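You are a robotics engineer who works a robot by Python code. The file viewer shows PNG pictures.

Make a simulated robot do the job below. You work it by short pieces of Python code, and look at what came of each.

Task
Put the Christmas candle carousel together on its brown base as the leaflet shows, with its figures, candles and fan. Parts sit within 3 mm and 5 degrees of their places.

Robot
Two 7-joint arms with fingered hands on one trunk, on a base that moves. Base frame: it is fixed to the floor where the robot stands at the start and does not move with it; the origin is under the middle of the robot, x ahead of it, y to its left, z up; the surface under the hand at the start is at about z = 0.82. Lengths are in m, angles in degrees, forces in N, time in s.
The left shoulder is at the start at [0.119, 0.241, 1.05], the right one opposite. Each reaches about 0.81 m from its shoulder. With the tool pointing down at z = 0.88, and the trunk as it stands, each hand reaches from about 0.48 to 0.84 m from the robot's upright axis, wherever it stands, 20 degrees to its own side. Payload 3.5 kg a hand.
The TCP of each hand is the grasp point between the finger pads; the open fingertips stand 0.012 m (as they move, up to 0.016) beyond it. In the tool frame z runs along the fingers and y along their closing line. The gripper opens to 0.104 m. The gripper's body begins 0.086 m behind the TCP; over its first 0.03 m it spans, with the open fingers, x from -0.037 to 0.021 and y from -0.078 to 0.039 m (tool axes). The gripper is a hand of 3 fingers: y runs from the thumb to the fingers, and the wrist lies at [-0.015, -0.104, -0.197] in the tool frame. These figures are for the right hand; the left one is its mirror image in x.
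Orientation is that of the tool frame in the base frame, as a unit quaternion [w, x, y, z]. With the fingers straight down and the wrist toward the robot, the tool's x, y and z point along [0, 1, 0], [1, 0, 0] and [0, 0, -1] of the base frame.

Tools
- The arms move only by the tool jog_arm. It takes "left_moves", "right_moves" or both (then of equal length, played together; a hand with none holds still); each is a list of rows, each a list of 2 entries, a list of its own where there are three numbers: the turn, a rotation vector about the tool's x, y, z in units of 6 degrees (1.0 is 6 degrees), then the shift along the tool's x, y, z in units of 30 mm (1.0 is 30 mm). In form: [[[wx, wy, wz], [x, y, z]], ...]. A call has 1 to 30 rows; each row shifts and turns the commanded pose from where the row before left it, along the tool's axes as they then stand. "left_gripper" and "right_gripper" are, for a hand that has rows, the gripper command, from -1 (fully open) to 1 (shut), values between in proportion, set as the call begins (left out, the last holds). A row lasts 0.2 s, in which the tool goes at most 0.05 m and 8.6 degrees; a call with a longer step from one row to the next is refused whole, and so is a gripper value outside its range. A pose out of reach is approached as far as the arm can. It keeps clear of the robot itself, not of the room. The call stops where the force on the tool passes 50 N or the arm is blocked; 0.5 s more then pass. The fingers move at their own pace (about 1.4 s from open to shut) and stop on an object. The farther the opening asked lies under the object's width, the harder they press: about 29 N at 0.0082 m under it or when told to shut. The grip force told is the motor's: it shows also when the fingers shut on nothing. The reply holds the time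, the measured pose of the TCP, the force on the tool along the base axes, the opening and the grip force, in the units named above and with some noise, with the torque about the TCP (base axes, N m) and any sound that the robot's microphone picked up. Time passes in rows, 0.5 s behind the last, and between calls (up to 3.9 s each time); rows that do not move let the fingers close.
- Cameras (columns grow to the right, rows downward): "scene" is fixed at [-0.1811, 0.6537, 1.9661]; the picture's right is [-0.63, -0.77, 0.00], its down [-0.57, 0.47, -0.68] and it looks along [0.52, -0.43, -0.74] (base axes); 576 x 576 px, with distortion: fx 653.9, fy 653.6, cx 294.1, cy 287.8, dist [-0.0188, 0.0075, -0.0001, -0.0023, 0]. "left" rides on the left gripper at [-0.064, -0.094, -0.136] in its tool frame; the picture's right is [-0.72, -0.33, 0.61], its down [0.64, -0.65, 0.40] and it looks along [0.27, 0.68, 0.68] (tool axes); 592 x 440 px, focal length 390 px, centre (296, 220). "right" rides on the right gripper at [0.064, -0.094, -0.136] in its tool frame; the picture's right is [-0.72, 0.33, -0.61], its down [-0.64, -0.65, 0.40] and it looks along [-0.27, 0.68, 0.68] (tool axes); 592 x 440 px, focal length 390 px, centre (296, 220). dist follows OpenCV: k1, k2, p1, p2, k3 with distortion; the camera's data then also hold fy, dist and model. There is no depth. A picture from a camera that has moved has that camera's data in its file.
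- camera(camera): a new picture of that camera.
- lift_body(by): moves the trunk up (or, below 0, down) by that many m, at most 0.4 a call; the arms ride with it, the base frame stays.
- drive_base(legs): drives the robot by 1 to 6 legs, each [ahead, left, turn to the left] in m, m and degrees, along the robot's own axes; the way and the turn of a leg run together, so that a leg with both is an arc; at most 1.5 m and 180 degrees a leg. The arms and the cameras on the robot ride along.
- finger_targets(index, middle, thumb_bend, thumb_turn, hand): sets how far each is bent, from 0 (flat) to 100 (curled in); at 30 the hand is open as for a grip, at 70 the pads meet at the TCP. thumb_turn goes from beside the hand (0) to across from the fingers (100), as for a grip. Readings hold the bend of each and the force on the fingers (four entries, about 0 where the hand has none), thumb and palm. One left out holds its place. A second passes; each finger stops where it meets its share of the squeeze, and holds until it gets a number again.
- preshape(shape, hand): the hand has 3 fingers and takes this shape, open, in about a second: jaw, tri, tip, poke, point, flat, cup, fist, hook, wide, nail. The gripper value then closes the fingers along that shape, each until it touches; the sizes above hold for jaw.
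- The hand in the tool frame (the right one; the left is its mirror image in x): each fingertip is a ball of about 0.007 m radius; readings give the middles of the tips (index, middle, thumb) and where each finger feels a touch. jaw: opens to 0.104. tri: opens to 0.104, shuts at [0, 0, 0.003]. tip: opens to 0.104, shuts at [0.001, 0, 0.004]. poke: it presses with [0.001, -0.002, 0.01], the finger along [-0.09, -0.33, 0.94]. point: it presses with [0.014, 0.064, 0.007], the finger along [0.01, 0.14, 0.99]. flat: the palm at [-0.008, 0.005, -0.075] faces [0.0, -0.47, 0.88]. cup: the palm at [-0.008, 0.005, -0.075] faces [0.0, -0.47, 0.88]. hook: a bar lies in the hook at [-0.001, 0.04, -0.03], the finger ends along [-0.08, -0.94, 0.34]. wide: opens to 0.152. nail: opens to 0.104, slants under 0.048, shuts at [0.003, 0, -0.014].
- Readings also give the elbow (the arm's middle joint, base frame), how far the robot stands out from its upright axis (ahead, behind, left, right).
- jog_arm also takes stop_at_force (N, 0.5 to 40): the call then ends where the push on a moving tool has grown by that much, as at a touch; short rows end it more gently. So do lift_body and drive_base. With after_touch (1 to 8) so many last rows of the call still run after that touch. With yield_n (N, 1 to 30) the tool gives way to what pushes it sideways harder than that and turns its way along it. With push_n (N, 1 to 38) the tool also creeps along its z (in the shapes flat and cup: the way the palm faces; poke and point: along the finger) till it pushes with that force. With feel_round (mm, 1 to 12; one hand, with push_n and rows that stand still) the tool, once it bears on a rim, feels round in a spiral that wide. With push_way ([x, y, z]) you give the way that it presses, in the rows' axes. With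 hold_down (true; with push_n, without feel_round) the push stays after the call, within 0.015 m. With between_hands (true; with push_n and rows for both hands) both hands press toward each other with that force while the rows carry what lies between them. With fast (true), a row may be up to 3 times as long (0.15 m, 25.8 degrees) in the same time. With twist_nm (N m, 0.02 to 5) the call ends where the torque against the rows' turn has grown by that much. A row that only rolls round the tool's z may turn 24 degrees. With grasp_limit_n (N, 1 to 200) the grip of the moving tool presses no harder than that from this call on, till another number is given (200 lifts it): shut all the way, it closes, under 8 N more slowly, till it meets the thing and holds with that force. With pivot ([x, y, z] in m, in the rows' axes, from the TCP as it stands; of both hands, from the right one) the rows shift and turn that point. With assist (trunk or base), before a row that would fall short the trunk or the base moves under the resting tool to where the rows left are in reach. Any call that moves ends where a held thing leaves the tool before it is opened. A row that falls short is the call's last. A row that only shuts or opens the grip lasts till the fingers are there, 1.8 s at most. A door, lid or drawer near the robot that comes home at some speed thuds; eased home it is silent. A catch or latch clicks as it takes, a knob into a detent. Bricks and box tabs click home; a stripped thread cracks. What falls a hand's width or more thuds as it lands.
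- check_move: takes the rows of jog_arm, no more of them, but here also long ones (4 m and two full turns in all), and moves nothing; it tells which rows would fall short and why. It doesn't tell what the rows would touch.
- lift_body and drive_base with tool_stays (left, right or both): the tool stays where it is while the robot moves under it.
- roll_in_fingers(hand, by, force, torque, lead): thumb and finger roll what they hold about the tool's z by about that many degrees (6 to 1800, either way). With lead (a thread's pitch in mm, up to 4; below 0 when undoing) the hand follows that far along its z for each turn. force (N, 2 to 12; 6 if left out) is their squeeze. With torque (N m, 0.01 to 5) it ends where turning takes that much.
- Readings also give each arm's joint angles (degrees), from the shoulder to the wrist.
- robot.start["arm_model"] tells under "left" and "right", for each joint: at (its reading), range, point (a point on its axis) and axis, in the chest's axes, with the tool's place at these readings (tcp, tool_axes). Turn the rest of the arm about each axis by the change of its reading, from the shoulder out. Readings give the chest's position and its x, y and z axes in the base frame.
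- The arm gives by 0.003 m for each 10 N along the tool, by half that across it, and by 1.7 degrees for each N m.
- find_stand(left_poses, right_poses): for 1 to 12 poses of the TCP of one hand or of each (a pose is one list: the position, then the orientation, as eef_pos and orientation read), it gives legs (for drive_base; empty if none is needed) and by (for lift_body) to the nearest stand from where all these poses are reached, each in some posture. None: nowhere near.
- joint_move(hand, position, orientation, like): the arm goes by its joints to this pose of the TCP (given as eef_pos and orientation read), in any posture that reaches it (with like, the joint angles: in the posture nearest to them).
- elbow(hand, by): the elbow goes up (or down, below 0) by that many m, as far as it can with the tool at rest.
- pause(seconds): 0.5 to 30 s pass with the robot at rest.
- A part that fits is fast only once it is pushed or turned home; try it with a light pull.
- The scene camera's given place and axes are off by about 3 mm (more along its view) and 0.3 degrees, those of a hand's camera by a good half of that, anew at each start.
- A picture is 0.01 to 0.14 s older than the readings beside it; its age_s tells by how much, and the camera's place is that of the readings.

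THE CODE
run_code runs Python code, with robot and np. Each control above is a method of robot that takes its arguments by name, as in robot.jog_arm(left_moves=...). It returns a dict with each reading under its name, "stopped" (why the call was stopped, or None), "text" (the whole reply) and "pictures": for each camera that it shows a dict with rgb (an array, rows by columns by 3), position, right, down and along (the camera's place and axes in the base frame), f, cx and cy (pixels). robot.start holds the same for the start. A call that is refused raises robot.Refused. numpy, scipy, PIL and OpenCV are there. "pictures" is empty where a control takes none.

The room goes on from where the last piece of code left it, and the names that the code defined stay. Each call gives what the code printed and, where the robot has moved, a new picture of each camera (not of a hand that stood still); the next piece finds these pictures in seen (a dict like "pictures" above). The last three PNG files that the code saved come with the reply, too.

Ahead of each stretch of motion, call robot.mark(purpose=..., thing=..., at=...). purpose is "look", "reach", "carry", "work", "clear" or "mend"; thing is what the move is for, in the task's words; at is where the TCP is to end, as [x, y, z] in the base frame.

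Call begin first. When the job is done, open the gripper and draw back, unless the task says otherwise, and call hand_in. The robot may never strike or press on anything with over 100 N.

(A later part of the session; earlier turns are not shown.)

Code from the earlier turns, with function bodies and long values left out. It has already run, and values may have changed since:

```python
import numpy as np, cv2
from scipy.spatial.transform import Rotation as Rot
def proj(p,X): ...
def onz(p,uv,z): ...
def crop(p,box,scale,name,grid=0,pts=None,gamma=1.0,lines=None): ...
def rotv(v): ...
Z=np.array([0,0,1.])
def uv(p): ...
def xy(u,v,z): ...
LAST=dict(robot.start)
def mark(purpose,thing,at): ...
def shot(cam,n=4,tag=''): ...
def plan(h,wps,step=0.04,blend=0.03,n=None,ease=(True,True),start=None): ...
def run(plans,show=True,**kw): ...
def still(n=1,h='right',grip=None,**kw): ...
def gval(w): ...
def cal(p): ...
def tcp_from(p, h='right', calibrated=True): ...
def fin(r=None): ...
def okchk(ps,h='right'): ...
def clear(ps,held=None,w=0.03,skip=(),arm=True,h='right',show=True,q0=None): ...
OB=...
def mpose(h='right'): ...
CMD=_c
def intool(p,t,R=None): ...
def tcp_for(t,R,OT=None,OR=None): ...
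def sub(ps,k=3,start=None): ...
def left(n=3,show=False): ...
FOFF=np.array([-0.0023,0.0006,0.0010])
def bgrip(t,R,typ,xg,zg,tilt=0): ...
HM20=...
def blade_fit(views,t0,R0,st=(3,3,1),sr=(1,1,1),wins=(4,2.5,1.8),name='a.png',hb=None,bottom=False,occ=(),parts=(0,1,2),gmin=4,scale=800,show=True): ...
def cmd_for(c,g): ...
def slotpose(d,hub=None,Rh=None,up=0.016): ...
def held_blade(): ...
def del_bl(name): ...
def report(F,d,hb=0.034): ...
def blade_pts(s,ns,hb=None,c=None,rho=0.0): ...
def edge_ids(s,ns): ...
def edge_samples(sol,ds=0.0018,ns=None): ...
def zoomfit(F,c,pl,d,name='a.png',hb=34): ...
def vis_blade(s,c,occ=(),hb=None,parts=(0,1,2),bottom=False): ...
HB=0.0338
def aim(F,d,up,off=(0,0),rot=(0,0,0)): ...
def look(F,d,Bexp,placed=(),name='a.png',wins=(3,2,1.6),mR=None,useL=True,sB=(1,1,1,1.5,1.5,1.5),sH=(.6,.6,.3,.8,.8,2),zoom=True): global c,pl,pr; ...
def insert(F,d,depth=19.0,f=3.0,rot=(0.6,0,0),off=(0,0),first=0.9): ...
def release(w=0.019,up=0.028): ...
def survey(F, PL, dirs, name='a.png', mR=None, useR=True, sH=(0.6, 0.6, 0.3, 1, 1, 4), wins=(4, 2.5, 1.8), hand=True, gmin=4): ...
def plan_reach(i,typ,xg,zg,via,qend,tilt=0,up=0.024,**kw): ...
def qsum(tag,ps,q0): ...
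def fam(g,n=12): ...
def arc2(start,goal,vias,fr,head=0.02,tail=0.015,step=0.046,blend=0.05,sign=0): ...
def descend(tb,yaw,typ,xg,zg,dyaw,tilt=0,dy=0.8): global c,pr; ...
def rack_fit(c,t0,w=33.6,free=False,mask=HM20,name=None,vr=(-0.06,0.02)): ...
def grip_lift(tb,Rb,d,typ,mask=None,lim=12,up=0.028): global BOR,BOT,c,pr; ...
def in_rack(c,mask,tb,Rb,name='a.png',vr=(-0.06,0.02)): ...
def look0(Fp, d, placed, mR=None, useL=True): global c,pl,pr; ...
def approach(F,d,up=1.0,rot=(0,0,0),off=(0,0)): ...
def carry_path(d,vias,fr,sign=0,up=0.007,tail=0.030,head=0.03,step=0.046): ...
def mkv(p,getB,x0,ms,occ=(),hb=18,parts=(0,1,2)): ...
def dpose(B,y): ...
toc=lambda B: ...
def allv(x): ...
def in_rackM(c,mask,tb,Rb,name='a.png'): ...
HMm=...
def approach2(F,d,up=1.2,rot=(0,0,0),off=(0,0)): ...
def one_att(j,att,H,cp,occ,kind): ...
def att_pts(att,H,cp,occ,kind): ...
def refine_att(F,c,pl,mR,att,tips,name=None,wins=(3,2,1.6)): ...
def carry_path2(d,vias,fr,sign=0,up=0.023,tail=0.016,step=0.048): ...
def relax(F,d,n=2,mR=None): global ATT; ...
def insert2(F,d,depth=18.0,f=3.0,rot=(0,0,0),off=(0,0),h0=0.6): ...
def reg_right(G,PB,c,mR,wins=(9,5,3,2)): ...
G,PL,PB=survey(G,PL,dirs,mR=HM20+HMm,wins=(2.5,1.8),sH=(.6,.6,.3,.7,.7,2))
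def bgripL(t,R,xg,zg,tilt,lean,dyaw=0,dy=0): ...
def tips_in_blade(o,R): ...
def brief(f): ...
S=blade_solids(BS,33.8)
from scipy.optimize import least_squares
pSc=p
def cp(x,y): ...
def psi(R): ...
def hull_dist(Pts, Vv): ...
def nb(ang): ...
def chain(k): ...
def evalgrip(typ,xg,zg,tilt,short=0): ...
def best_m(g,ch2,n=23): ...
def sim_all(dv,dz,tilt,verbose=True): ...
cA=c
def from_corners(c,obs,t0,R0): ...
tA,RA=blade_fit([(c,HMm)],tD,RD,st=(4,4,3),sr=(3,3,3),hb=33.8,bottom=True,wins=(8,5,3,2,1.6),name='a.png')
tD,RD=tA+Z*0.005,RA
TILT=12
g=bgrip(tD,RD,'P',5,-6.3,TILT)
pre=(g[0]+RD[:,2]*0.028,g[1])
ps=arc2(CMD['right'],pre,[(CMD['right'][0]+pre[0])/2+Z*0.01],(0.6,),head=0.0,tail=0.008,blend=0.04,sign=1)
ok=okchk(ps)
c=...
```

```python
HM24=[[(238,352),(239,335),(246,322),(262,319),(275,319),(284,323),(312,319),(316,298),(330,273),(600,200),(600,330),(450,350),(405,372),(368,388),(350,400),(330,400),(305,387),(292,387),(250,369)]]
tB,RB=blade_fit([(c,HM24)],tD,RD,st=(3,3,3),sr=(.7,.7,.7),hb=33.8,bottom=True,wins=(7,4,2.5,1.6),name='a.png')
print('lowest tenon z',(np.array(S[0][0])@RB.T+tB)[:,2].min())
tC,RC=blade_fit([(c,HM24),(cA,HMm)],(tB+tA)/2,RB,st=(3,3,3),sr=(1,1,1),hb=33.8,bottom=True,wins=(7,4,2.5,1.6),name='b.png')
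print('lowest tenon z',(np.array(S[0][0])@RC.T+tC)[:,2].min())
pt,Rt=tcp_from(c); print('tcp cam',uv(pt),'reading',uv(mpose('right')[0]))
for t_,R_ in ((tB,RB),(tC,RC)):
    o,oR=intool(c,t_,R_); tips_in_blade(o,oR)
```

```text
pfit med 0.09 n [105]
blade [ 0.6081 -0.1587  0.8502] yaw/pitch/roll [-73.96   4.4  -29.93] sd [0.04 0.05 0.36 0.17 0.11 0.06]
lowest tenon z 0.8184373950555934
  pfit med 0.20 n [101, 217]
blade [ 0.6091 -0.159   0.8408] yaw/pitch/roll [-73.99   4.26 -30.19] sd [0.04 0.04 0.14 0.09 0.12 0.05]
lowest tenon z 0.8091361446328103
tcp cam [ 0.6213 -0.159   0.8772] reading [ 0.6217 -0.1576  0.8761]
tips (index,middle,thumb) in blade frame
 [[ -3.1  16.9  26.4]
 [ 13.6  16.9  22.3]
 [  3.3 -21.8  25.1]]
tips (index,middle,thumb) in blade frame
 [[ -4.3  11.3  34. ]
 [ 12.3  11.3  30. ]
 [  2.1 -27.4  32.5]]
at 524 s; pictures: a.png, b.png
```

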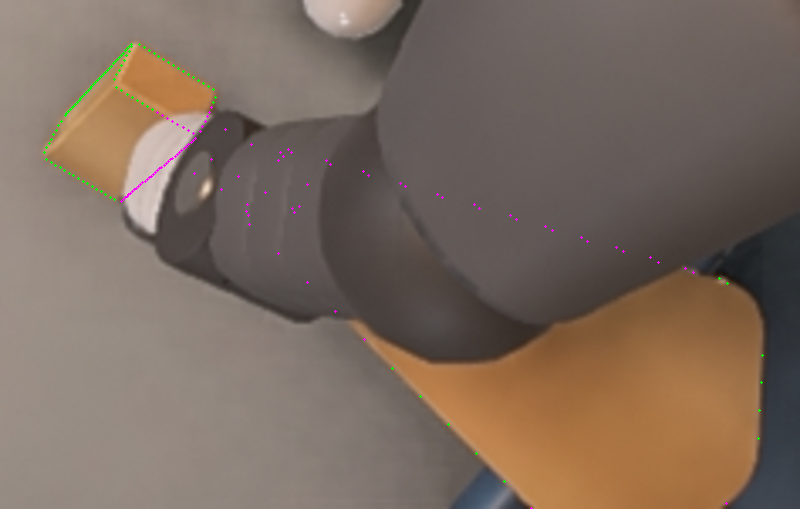

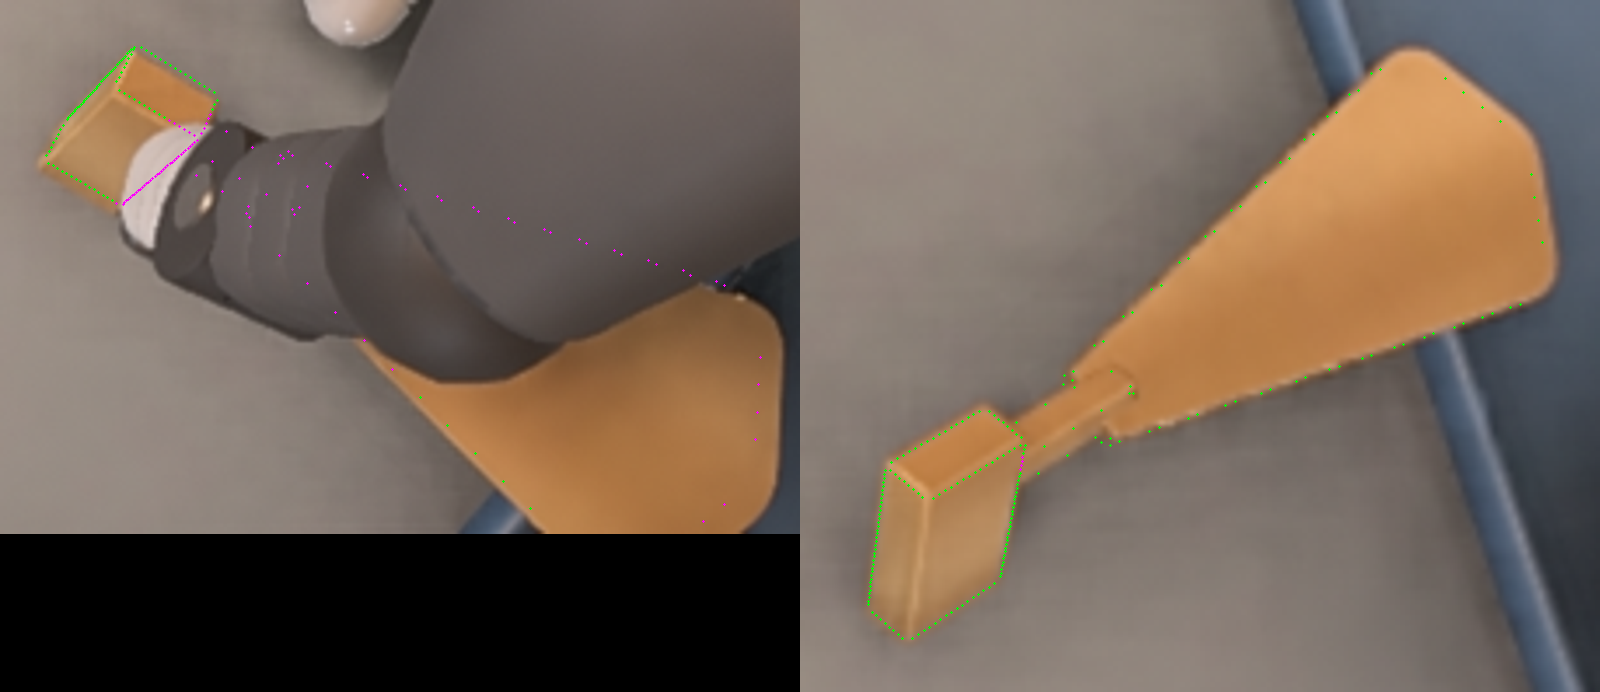

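```python
rayd=(c['position']-tB); rayd/=np.linalg.norm(rayd)
tG=tB+rayd*0.0008; RG=RB
g=bgrip(tG,RG,'P',4.8,-6.3,TILT)
gc=cmd_for(c,g)
print((RG.T@(gc[0]-CMD['right'][0])*1e3).round(1))
ax=RG[:,2]
ps=plan('right',[(gc[0]+ax*0.016,gc[1]),gc],step=0.007,blend=0.006)
print(len(ps),okchk(ps))
mark('mend','blade',gc[0])
r=run({'right':ps},stop_at_force=1.5); fin()
pr=shot('right',5); c=cal(pr); cC=c
crop(c,(210,220,460,440),5,'a.png',grid=20,pts=proj(c,np.vstack([np.array(s_[0]) for s_ in S])@RG.T+tG))
```

```text
[  1.3   1.7 -31.1]
7 True
t=525.8 stopped=None
  right uv [ 0.6088 -0.1614  0.8473] F [0.8, -0.1, -0.8] M [0.0, 0.0, -0.01] w 0.0232 gf 0.1 q [62.5, 64.5, -97.7, 44.8, 127.0, -51.0, -12.3]
  >> right joints allow a turn about the tool's z of: [80.0, -10.0]
   right n 7 meas-cmd mm [-0.1  0.4  1.6] deg [ 0.01 -0.05 -0.11]
  tips [[0.0065, 0.019, 0.0034], [-0.0106, 0.019, 0.0039], [-0.0001, -0.0197, 0.0036]] ff [0.1, 0.0, 0.0, 0.0, 0.0, 0.1] bend [61.0, 61.0, 61.0, 100.0] touch None
at 526 s; pictures: scene, right, a.png
```

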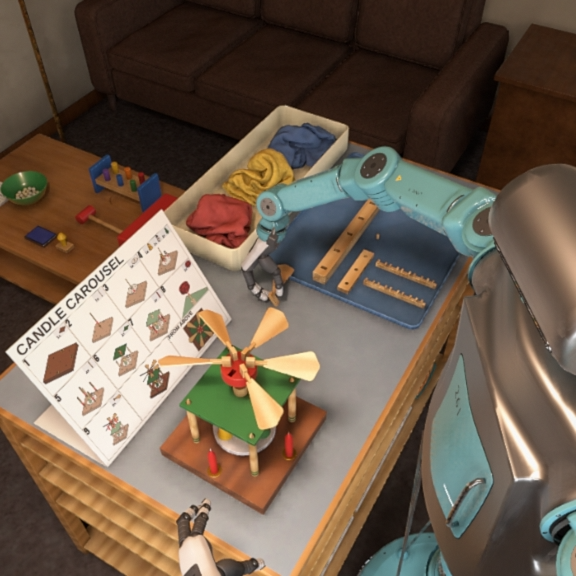

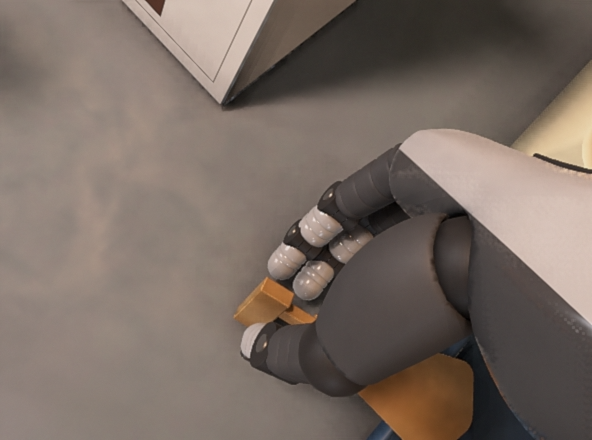

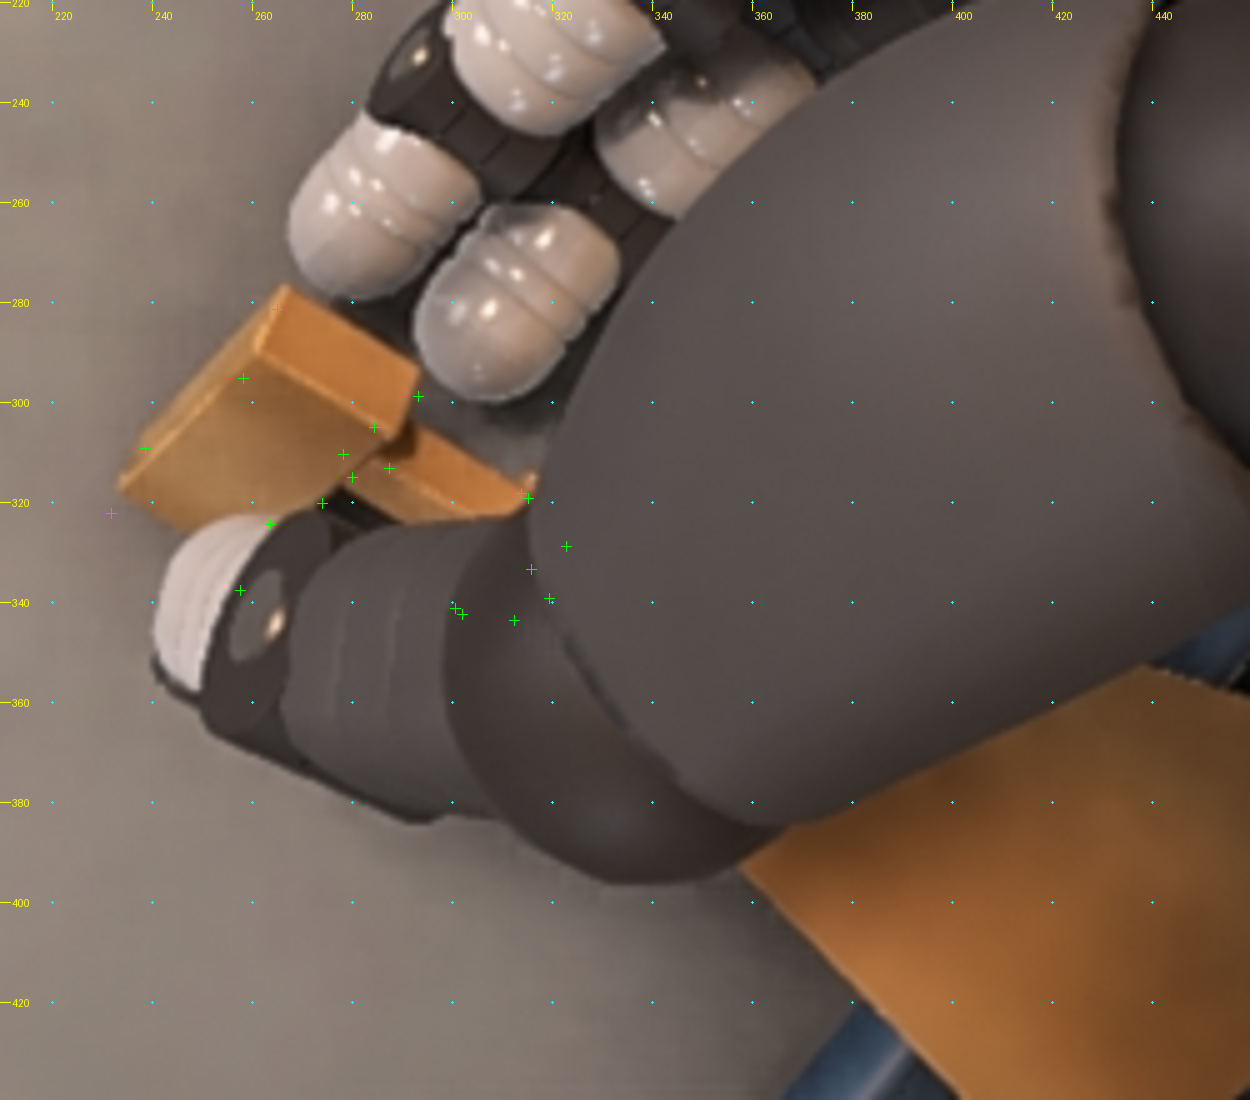

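```python
t1,R1=blade_fit([(c,HM24)],tG+ (onz(c,np.array([266.5,276.5]),0.85)-onz(c,np.array([265,281.]),0.85)),RG,st=(3,3,3),sr=(.5,.5,.5),hb=33.8,bottom=True,wins=(5,3,2,1.6),name='a.png')
o,oR=intool(c,t1,R1); tips_in_blade(o,oR)
print(((o-FOFF)*1e3).round(2),Rot.from_matrix(np.diag([-1,1,-1.])@oR).as_euler('ZYX',degrees=True).round(2))
print('lowest tenon z',(np.array(S[0][0])@R1.T+t1)[:,2].min())
print('tcp cam',uv(tcp_from(c)[0]),'reading',uv(mpose('right')[0]),'cmd',uv(CMD['right'][0]))
```

```text
pfit med 0.15 n [137]
blade [ 0.61   -0.1571  0.8505] yaw/pitch/roll [-74.05   3.9  -30.37] sd [0.03 0.03 0.25 0.11 0.13 0.04]
tips (index,middle,thumb) in blade frame
 [[ -2.6  18.2  -4.8]
 [ 14.   18.3  -9. ]
 [  3.9 -20.4  -6.8]]
[ 5.06  0.81 -2.06] [ -0.24 -12.29  -0.5 ]
lowest tenon z 0.8188832033793514
tcp cam [ 0.6088 -0.16    0.8496] reading [ 0.6084 -0.1607  0.849 ] cmd [ 0.6085 -0.161   0.8478]
at 526 s; pictures: a.png
```

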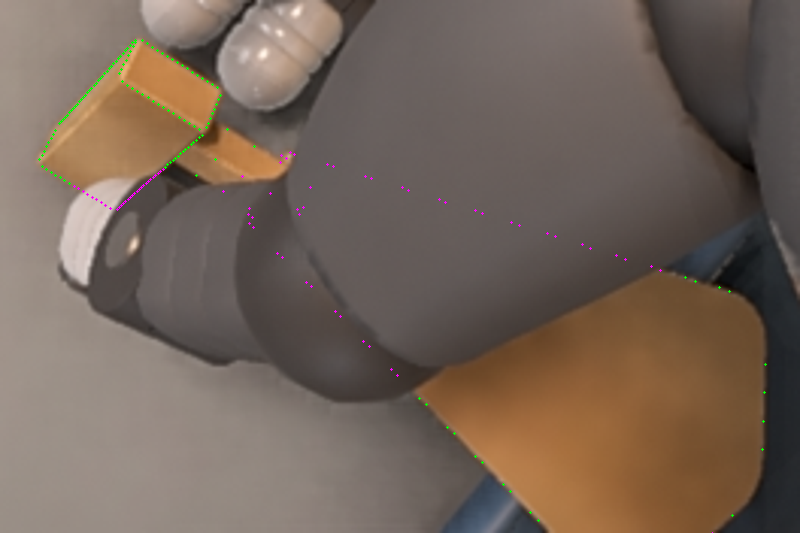

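```python
P0,R0=CMD['right']; tgt=(P0+R1@np.array([0.9,0.7,-0.4])/1e3,R0)
mark('mend','blade',tgt[0])
r=run({'right':[tgt,tgt,tgt]},right_gripper=1,grasp_limit_n=12); fin()
for i in range(3):
    if LAST['right_finger_force']>6: break
    still(1,1) if False else None
    r=run({'right':[CMD['right']]},right_gripper=1,grasp_limit_n=12); fin()
pr=shot('right',5); c=cal(pr)
crop(c,(210,220,480,440),5,'a.png',grid=20)
```

```text
t=526.9 stopped=None
  right uv [ 0.609  -0.1629  0.8502] F [-0.2, -0.1, 0.3] M [-0.01, 0.01, -0.03] w 0.0016 gf 4.5 q [62.4, 64.4, -97.6, 44.4, 127.1, -51.2, -12.6]
  >> right joints allow a turn about the tool's z of: [80.0, -10.0]
   right n 3 meas-cmd mm [-0.5 -0.3  2.9] deg [-0.03 -0.02 -0.06]
  tips [[0.006, 0.0073, 0.0038], [-0.0116, 0.0067, 0.0046], [-0.0009, -0.0128, 0.0034]] ff [0.7, 0.8, 0.0, 0.1, 1.4, 0.0] bend [69.0, 70.0, 68.0, 100.0] touch [[0.0056, 0.0006, 0.0041], [-0.0117, 0.0005, 0.004], [0.0004, -0.0065, 0.0038]]
t=527.6 stopped=None
  right uv [ 0.609  -0.1629  0.8502] F [-0.1, 0.4, 0.6] M [0.02, 0.01, 0.0] w 0.0015 gf 12.1 q [62.4, 64.4, -97.6, 44.4, 127.1, -51.2, -12.6]
  >> right joints allow a turn about the tool's z of: [80.0, -10.0]
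   right n 1 meas-cmd mm [-0.4 -0.2  2.2] deg [-0.02 -0.01 -0.04]
  tips [[0.0061, 0.0057, 0.0043], [-0.0116, 0.0067, 0.0046], [-0.0011, -0.011, 0.0029]] ff [8.0, 3.5, 0.1, 0.0, 11.4, 0.0] bend [70.0, 70.0, 68.0, 100.0] touch [[0.0061, 0.0025, 0.0048], [-0.0116, 0.0022, 0.0028], [-0.0001, -0.0049, 0.0036]]
at 528 s; pictures: scene, right, a.png
```

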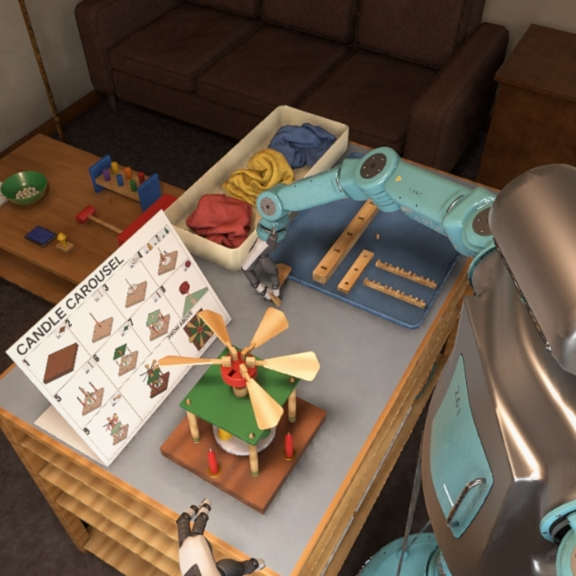

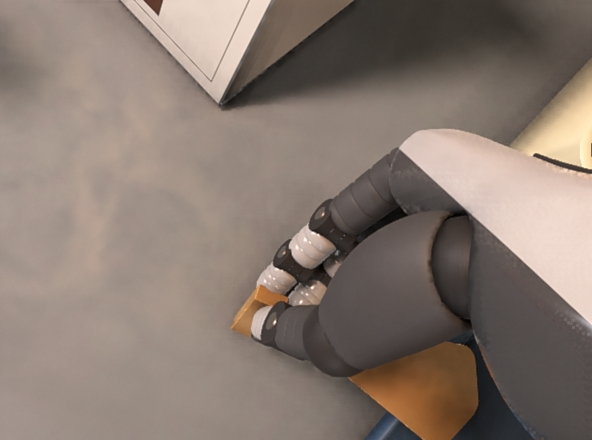

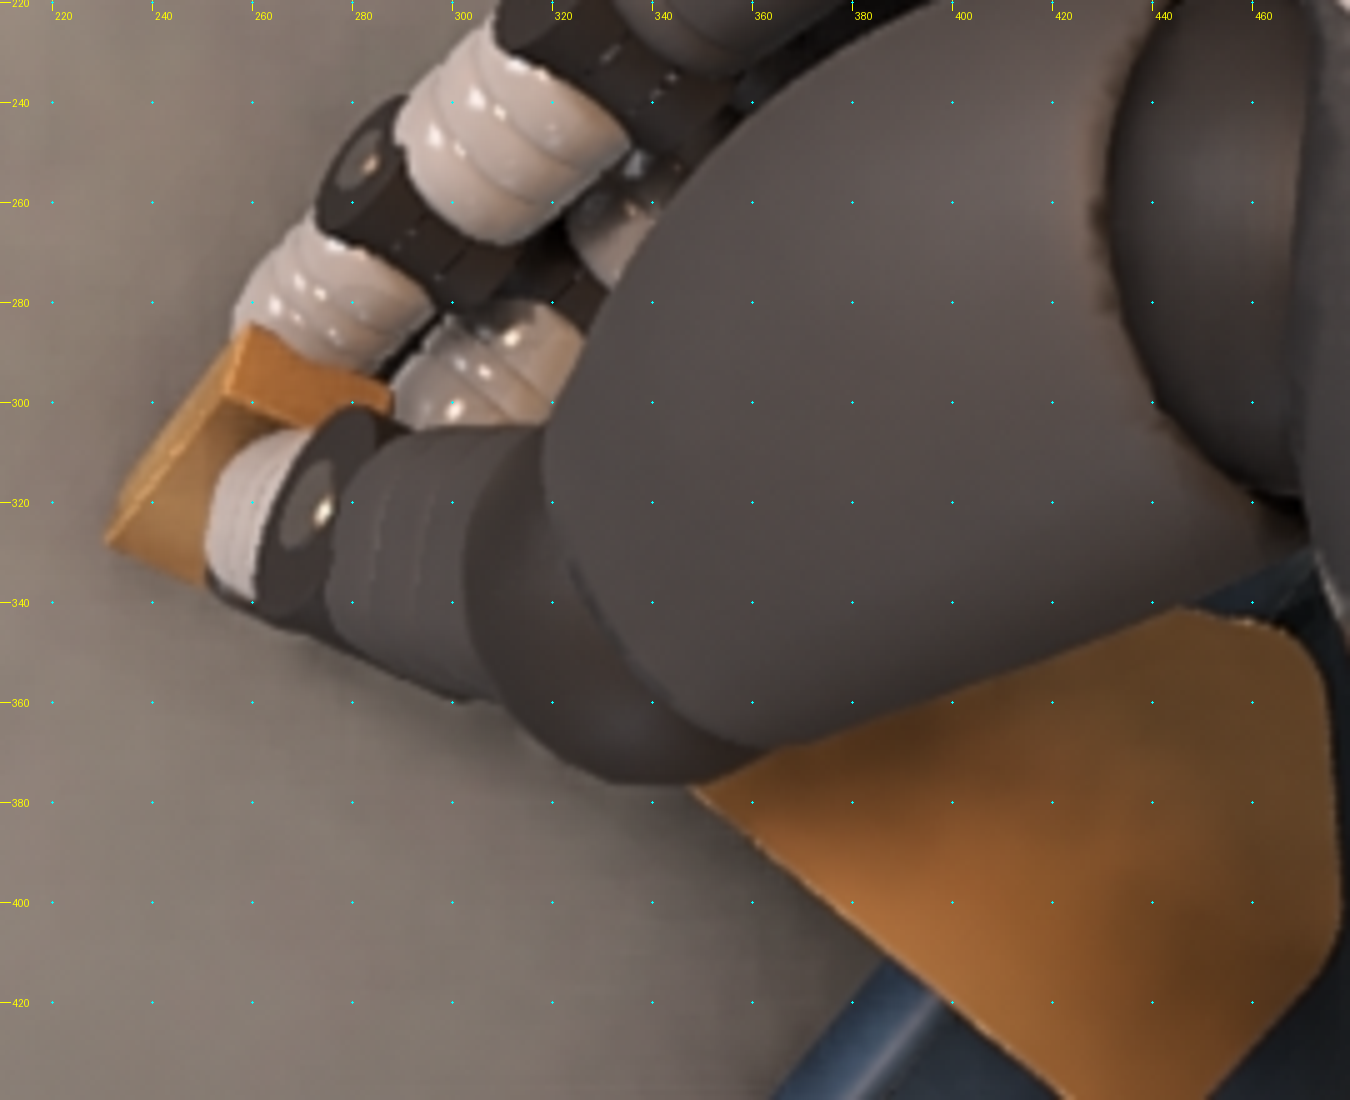

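```python
HMp=[[(249,338),(249,320),(254,308),(266,303),(273,303),(279,299),(288,299),(286,294),(278,292),(262,283),(255,287),(255,278),(262,266),(272,255),(283,238),(310,215),(600,5),(600,305),(480,330),(447,344),(364,372),(347,379),(330,379),(308,363),(298,362),(270,349)]]
obs_=[(259.5,284.5),(254,298),(287.5,297.5),(231,328.5)]
Mb=np.array([[-7.5,3.9,0],[-7.5,-3.9,0],[7.5,3.9,0],[-7.5,-3.9,-33.8]])/1e3
def r_(x):
    R=Rot.from_rotvec(x[3:]).as_matrix()@R1; t=t1+x[:3]
    e=(proj(c,Mb@R.T+t)-np.array(obs_)).ravel()
    e2=(proj(c,np.array([[118,0,-9]])/1e3@R.T+t)-np.array([[477,409]])).ravel()*0.5
    return np.r_[e,e2,x[:3]*300,x[3:]*3]
s=least_squares(r_,np.zeros(6)); t2=t1+s.x[:3]; R2=Rot.from_rotvec(s.x[3:]).as_matrix()@R1
t2,R2=blade_fit([(c,HMp)],t2,R2,st=(2,2,2),sr=(3,3,3),hb=33.8,bottom=True,wins=(5,3,2,1.6),name='a.png')
o,oR=intool(c,t2,R2); tips_in_blade(o,oR)
print(((o-FOFF)*1e3).round(2),Rot.from_matrix(np.diag([-1,1,-1.])@oR).as_euler('ZYX',degrees=True).round(2))
print('touch in blade',((np.array(LAST['right_touch'])+FOFF-o)@oR*1e3).round(1))
```

```text
pfit med 0.14 n [105]
blade [ 0.6065 -0.1591  0.8493] yaw/pitch/roll [-68.09   3.96 -31.05] sd [0.04 0.04 0.34 0.17 0.13 0.04]
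tips (index,middle,thumb) in blade frame
 [[-1.   8.8 -4.6]
 [16.   8.4 -9.6]
 [ 4.8 -8.5 -5.6]]
[ 5.64 -2.83 -0.83] [  5.21 -15.25  -2.93]
touch in blade [[-1.5  5.6 -5.2]
 [16.   3.9 -8. ]
 [ 4.2 -2.3 -5.9]]
at 528 s; pictures: a.png
```

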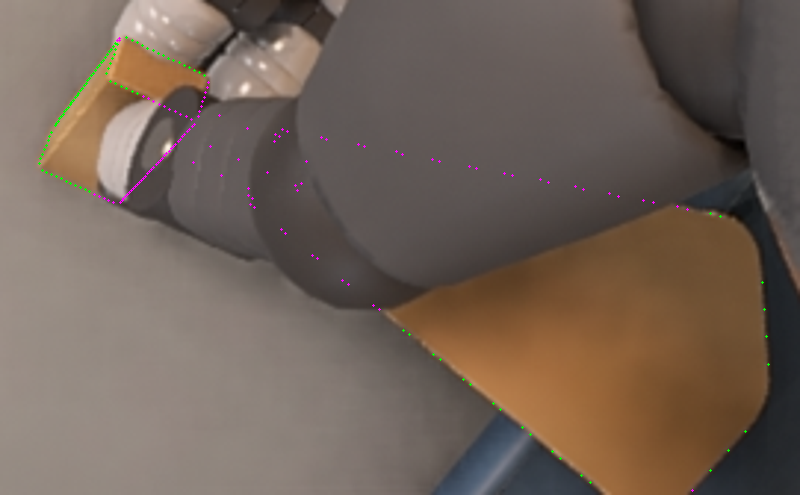

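```python
BOT,BOR=o,oR
def plan_carry(start,head=0.012):
    ts_,Rs_=slotpose(90,up=HB+0.023)
    goal=tcp_for(ts_,Rs_,BOT,BOR)
    ps=arc2(start,goal,[xy(0.59,-0.165,1.0),xy(0.545,-0.10,1.14),xy(0.49,0.07,1.155)],(0.16,0.45,0.88),head=head,tail=0.016,blend=0.05,sign=1,step=0.04)
    return goal,ps
P0,R0=CMD['right']
lift=[(P0+Z*h,R0) for h in (0.003,0.011,0.024,0.038)]
goal,ps=plan_carry(lift[-1])
print(len(ps),psi(goal[1]),uv(goal[0]))
home=tcp_for(*slotpose(90,up=HB-0.016),BOT,BOR)
print(okchk(lift[-1:]+ps+[home]))
qsum('carry',lift+ps+[home],np.array(LAST['right_joint angles']))
print(clear(sub(ps,start=lift[-1])[:-6],held_blade(),0.006,arm=True))
for p_ in ps[::2]:
    tip=p_[0]+p_[1]@(BOT+BOR@np.array([0.118,0,-0.01])); print(uv(p_[0]).round(3),round(psi(p_[1])),'tip',uv(tip).round(3))
```

```text
26 173.73299627455617 [0.4635 0.1831 1.1148]
True
carry n 31 J2max 78.0 dq 7.0 margin 0.0 J6 minJ6 51.0 err 0.0033 self 0.110 [  89.   23.  -87.   55.  121. -111.  -99.]
clear: held-f1k 25@71, held-f0k 26@71, held-f2k 26@71, held-f3k 29@71, held-f0 29@69, held-f4k 32@71
0.024975288308855387
[ 0.608 -0.162  0.902] 20 tip [ 0.647 -0.269  0.887]
[ 0.599 -0.164  0.952] 33 tip [ 0.658 -0.26   0.93 ]
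[ 0.588 -0.162  1.003] 47 tip [ 0.667 -0.241  0.976]
[ 0.575 -0.144  1.045] 61 tip [ 0.67  -0.202  1.014]
[ 0.562 -0.125  1.086] 74 tip [ 0.667 -0.158  1.052]
[ 0.549 -0.106  1.127] 87 tip [ 0.658 -0.112  1.091]
[ 0.538 -0.077  1.142] 100 tip [ 0.645 -0.057  1.107]
[ 0.527 -0.043  1.145] 113 tip [0.627 0.002 1.112]
[ 0.516 -0.01   1.148] 125 tip [0.603 0.059 1.118]
[0.505 0.024 1.151] 138 tip [0.575 0.112 1.127]
[0.494 0.058 1.154] 151 tip [0.542 0.161 1.136]
[0.478 0.119 1.144] 163 tip [0.503 0.231 1.133]
[0.464 0.181 1.128] 173 tip [0.469 0.296 1.122]
at 528 s; pictures: scene
```

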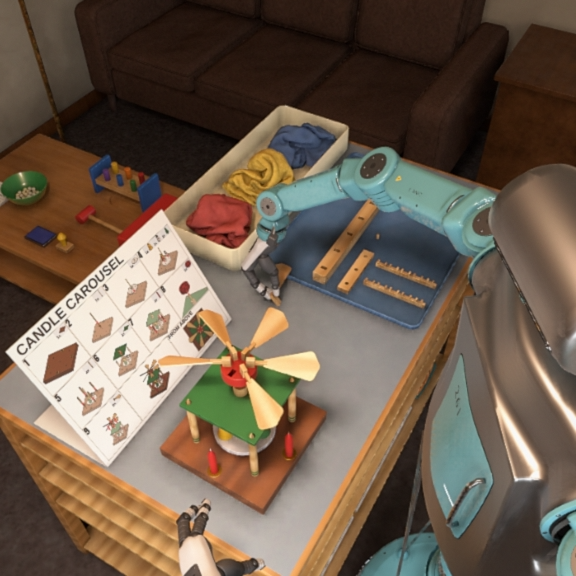

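```python
mark('carry','blade',goal[0])
r=run({'right':lift}); fin()
pr=shot('right',5); c=cal(pr); pt,Rt=tcp_from(c)
t3,R3=blade_fit([(c,HMp)],pt+Rt@BOT,Rt@BOR,st=(1,1,1),sr=(3,3,3),hb=33.8,bottom=True,wins=(7,4,2.5,1.6),name='a.png')
o,oR=intool(c,t3,R3); tips_in_blade(o,oR)
print(((o-FOFF)*1e3).round(2),Rot.from_matrix(np.diag([-1,1,-1.])@oR).as_euler('ZYX',degrees=True).round(2))
```

```text
t=528.9 stopped=None
  right uv [ 0.6082 -0.1618  0.8874] F [0.2, -0.2, -0.6] M [-0.03, 0.01, 0.01] w 0.0014 gf 12.3 q [68.0, 70.3, -97.9, 53.7, 120.9, -53.1, -6.0]
  >> right joints allow a turn about the tool's z of: [90.0, -20.0]
   right n 4 meas-cmd mm [-0.6  0.4  1.2] deg [-0.03 -0.09 -0.05]
  tips [[0.0061, 0.0057, 0.0043], [-0.0116, 0.0067, 0.0046], [-0.0011, -0.011, 0.0029]] ff [8.5, 3.6, 0.0, 0.0, 12.0, 0.1] bend [70.0, 70.0, 68.0, 100.0] touch [[0.0065, 0.0006, 0.0033], [-0.0118, 0.0018, 0.0035], [-0.0009, -0.0064, 0.0025]]
  pfit med 0.13 n [108]
blade [ 0.6049 -0.1582  0.8894] yaw/pitch/roll [-67.97   5.57 -30.57] sd [0.05 0.05 0.34 0.17 0.12 0.04]
tips (index,middle,thumb) in blade frame
 [[ -0.9   9.5  -5.6]
 [ 16.2   8.8 -10.2]
 [  4.7  -7.9  -6.4]]
[ 5.7  -3.53 -1.79] [  6.05 -13.82  -2.66]
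at 529 s; pictures: scene, right, a.png
```

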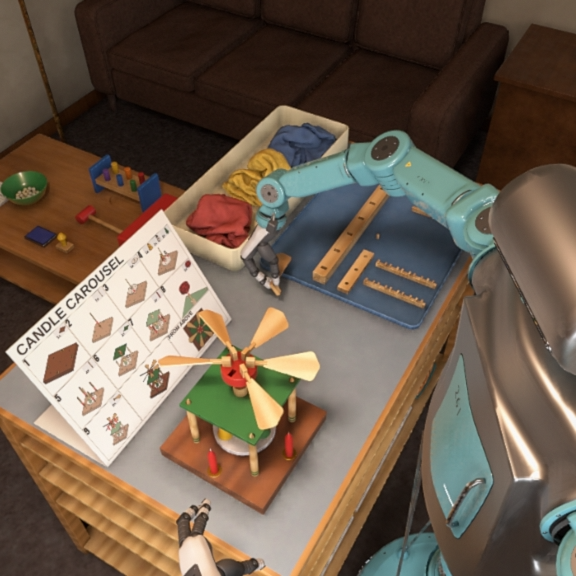

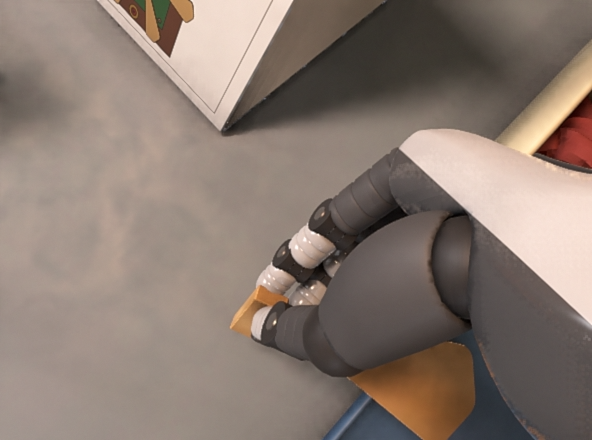

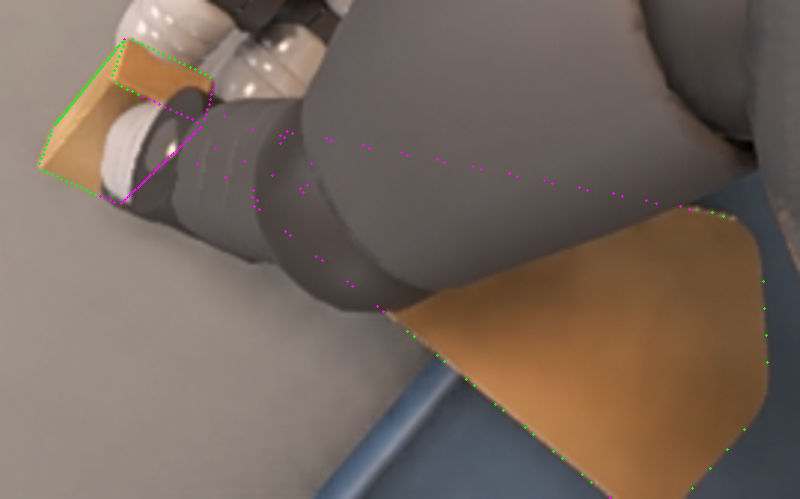

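```python
BOT,BOR=o,oR
goal,ps=plan_carry(CMD['right'],head=0.01)
print(len(ps),okchk(ps))
mark('carry','blade',goal[0])
r=run({'right':ps[:12]}); fin()
pr=shot('right',5); c=cal(pr); pt,Rt=tcp_from(c)
t3,R3=blade_fit([(c,HMp)],pt+Rt@BOT,Rt@BOR,st=(1,1,1),sr=(3,3,3),hb=33.8,bottom=True,wins=(7,4,2.5,1.6),name='a.png')
o,oR=intool(c,t3,R3); tips_in_blade(o,oR)
print(((o-FOFF)*1e3).round(2),Rot.from_matrix(np.diag([-1,1,-1.])@oR).as_euler('ZYX',degrees=True).round(2))
```

```text
26 True
t=531.8 stopped=None
  right uv [ 0.5418 -0.0928  1.1393] F [0.1, -0.5, 0.1] M [0.0, 0.0, -0.01] w 0.0014 gf 11.5 q [96.3, 72.9, -86.5, 69.3, 122.6, -103.2, -46.5]
  >> right joints allow a turn about the tool's z of: [170.0, -20.0]
   right n 12 meas-cmd mm [ 0.6 -0.1 -0.3] deg [-0.01 -0.05  0.01]
  tips [[0.0061, 0.0057, 0.0043], [-0.0116, 0.0067, 0.0046], [0.0002, -0.0099, 0.0028]] ff [8.8, 3.2, 0.1, 0.1, 12.1, 0.0] bend [70.0, 70.0, 68.0, 100.0] touch [[0.0056, 0.0014, 0.0041], [-0.0116, 0.0017, 0.0029], [0.0003, -0.0066, 0.003]]
  pfit med 0.13 n [105]
blade [ 0.539  -0.0942  1.1402] yaw/pitch/roll [  4.65  13.54 -14.67] sd [0.08 0.11 0.31 0.14 0.15 0.06]
tips (index,middle,thumb) in blade frame
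 [[-1.   8.  -3.8]
 [16.1  8.  -8.6]
 [ 3.9 -8.  -4.5]]
[ 5.63 -2.1  -0.08] [  4.36 -14.62  -3.27]
at 532 s; pictures: scene, right, a.png
```

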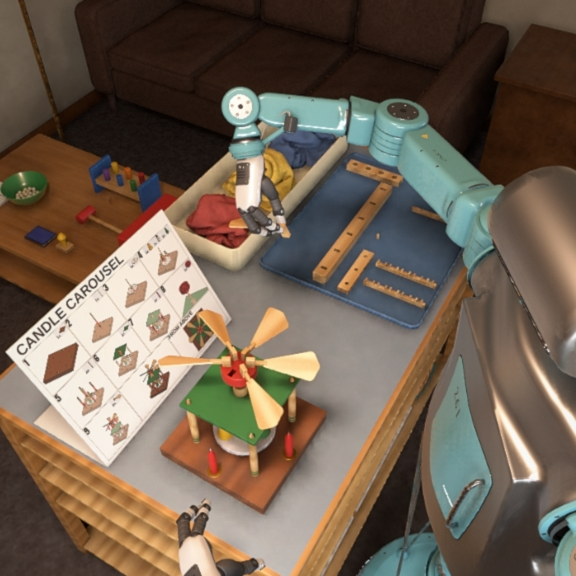

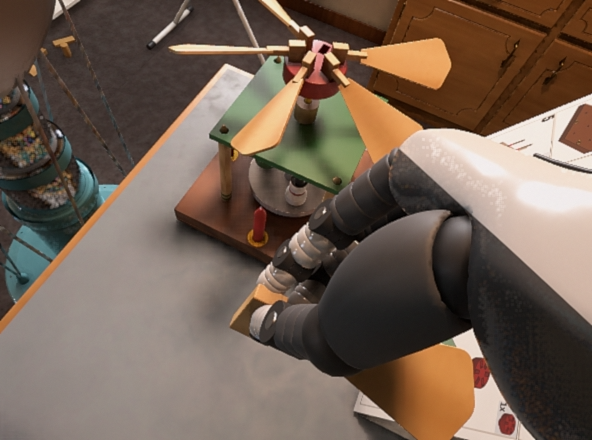

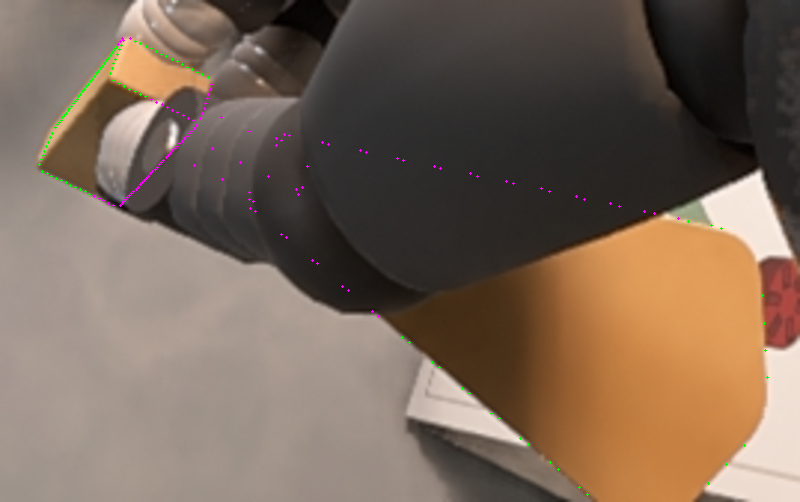

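```python
BOT=(BOT+o)/2; BOR=oR
ts_,Rs_=slotpose(90,up=HB+0.023); goal2=tcp_for(ts_,Rs_,BOT,BOR)
dR=Rot.from_matrix(goal2[1]@goal[1].T).as_rotvec(); dP=goal2[0]-goal[0]
rest=ps[12:]; n=len(rest)
rest=[(p_[0]+dP*(i+1)/n,rotv(dR*(i+1)/n)@p_[1]) for i,p_ in enumerate(rest)]
ok=okchk(rest); print(ok)
if ok:
    mark('carry','blade',goal2[0])
    r=run({'right':rest}); fin()
    plf=left(4); 
    pr=shot('right',4); c=cal(pr)
    crop(plf,(330,0,592,160),6,'a.png')
```

```text
True
t=535.1 stopped=None
  right uv [0.4625 0.1835 1.1139] F [-1.5, -0.2, 0.2] M [0.03, -0.02, 0.03] w 0.0014 gf 12.5 q [94.1, 23.4, -90.4, 56.0, 126.5, -112.2, -98.2]
  >> right joints allow a turn about the tool's z of: [280.0, -40.0]
   right n 14 meas-cmd mm [-1.4  0.1 -1.1] deg [ 0.03 -0.02  0.12]
  tips [[0.0061, 0.0057, 0.0043], [-0.0116, 0.0067, 0.0046], [0.0002, -0.0099, 0.0028]] ff [8.8, 3.2, 0.0, 0.1, 12.0, 0.1] bend [70.0, 70.0, 68.0, 100.0] touch [[0.0065, 0.001, 0.0043], [-0.0124, 0.0017, 0.002], [0.0003, -0.0057, 0.0031]]
at 535 s; pictures: scene, right, a.png
```

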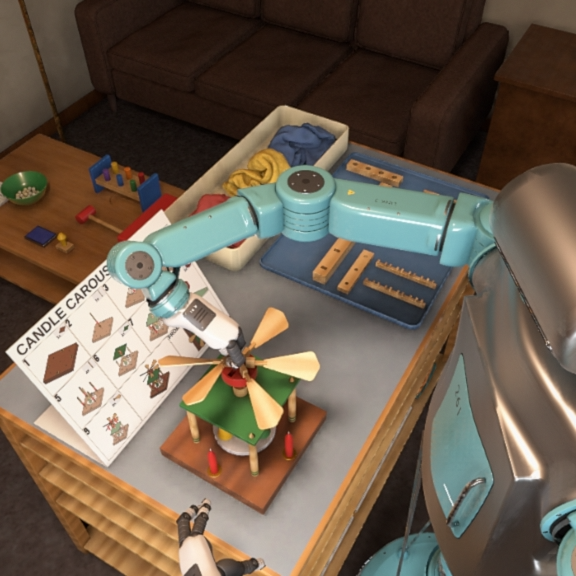

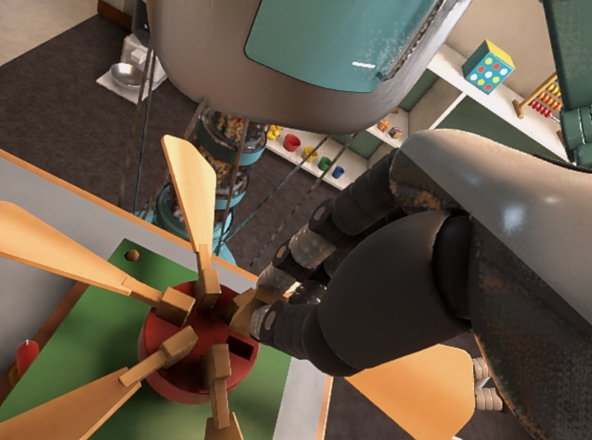

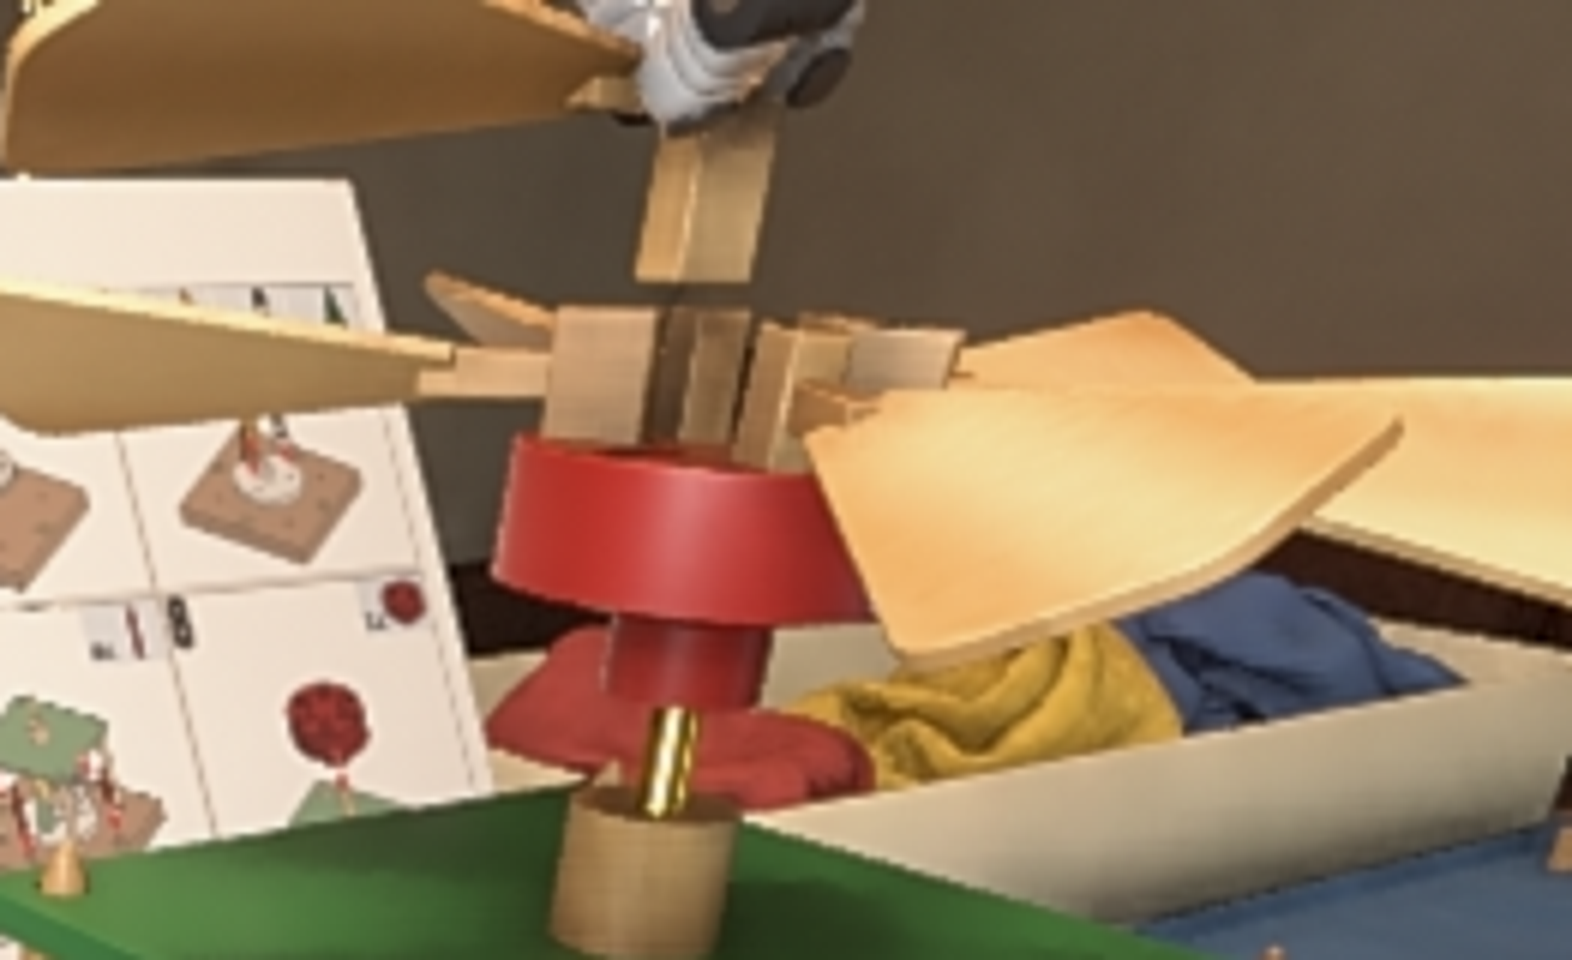

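```python
Fp=dict(G); Fp['ot'],Fp['oR']=BOT,BOR
ATT=[(G['H'][1].T@(t-G['H'][0]),G['H'][1].T@R) for t,R in PB]
F=look0(Fp,90,PB,mR=HMp)
```

```text
pfit med 0.28 n [78]
  pfit med 0.40 n [101]
blade [0.4647 0.1773 1.1152] yaw/pitch/roll [89.73 -1.41 -5.18] sd [0.26 0.07 0.37 0.17 0.18 0.13]
  pfit med 0.34 n [537]
  pfit med 0.27 n [531, 471]
hub [0.4645 0.1614 1.0578] [-1.32  0.58  2.06] cam [-0.98  3.13 -0.24 -0.62 -0.1   0.21]
tenon end in slot frame (out,ccw,up) [-5.5  -1.92 23.02] yaw/pitch/roll [ 0.5   0.03 -3.37] sd [0.19 0.22 0.06 0.09 0.22 0.07]
in hand [ 6.52 -2.85 -1.2 ] [  4.81 -13.94  -6.79]
at 535 s; pictures: b.png, a.png
```

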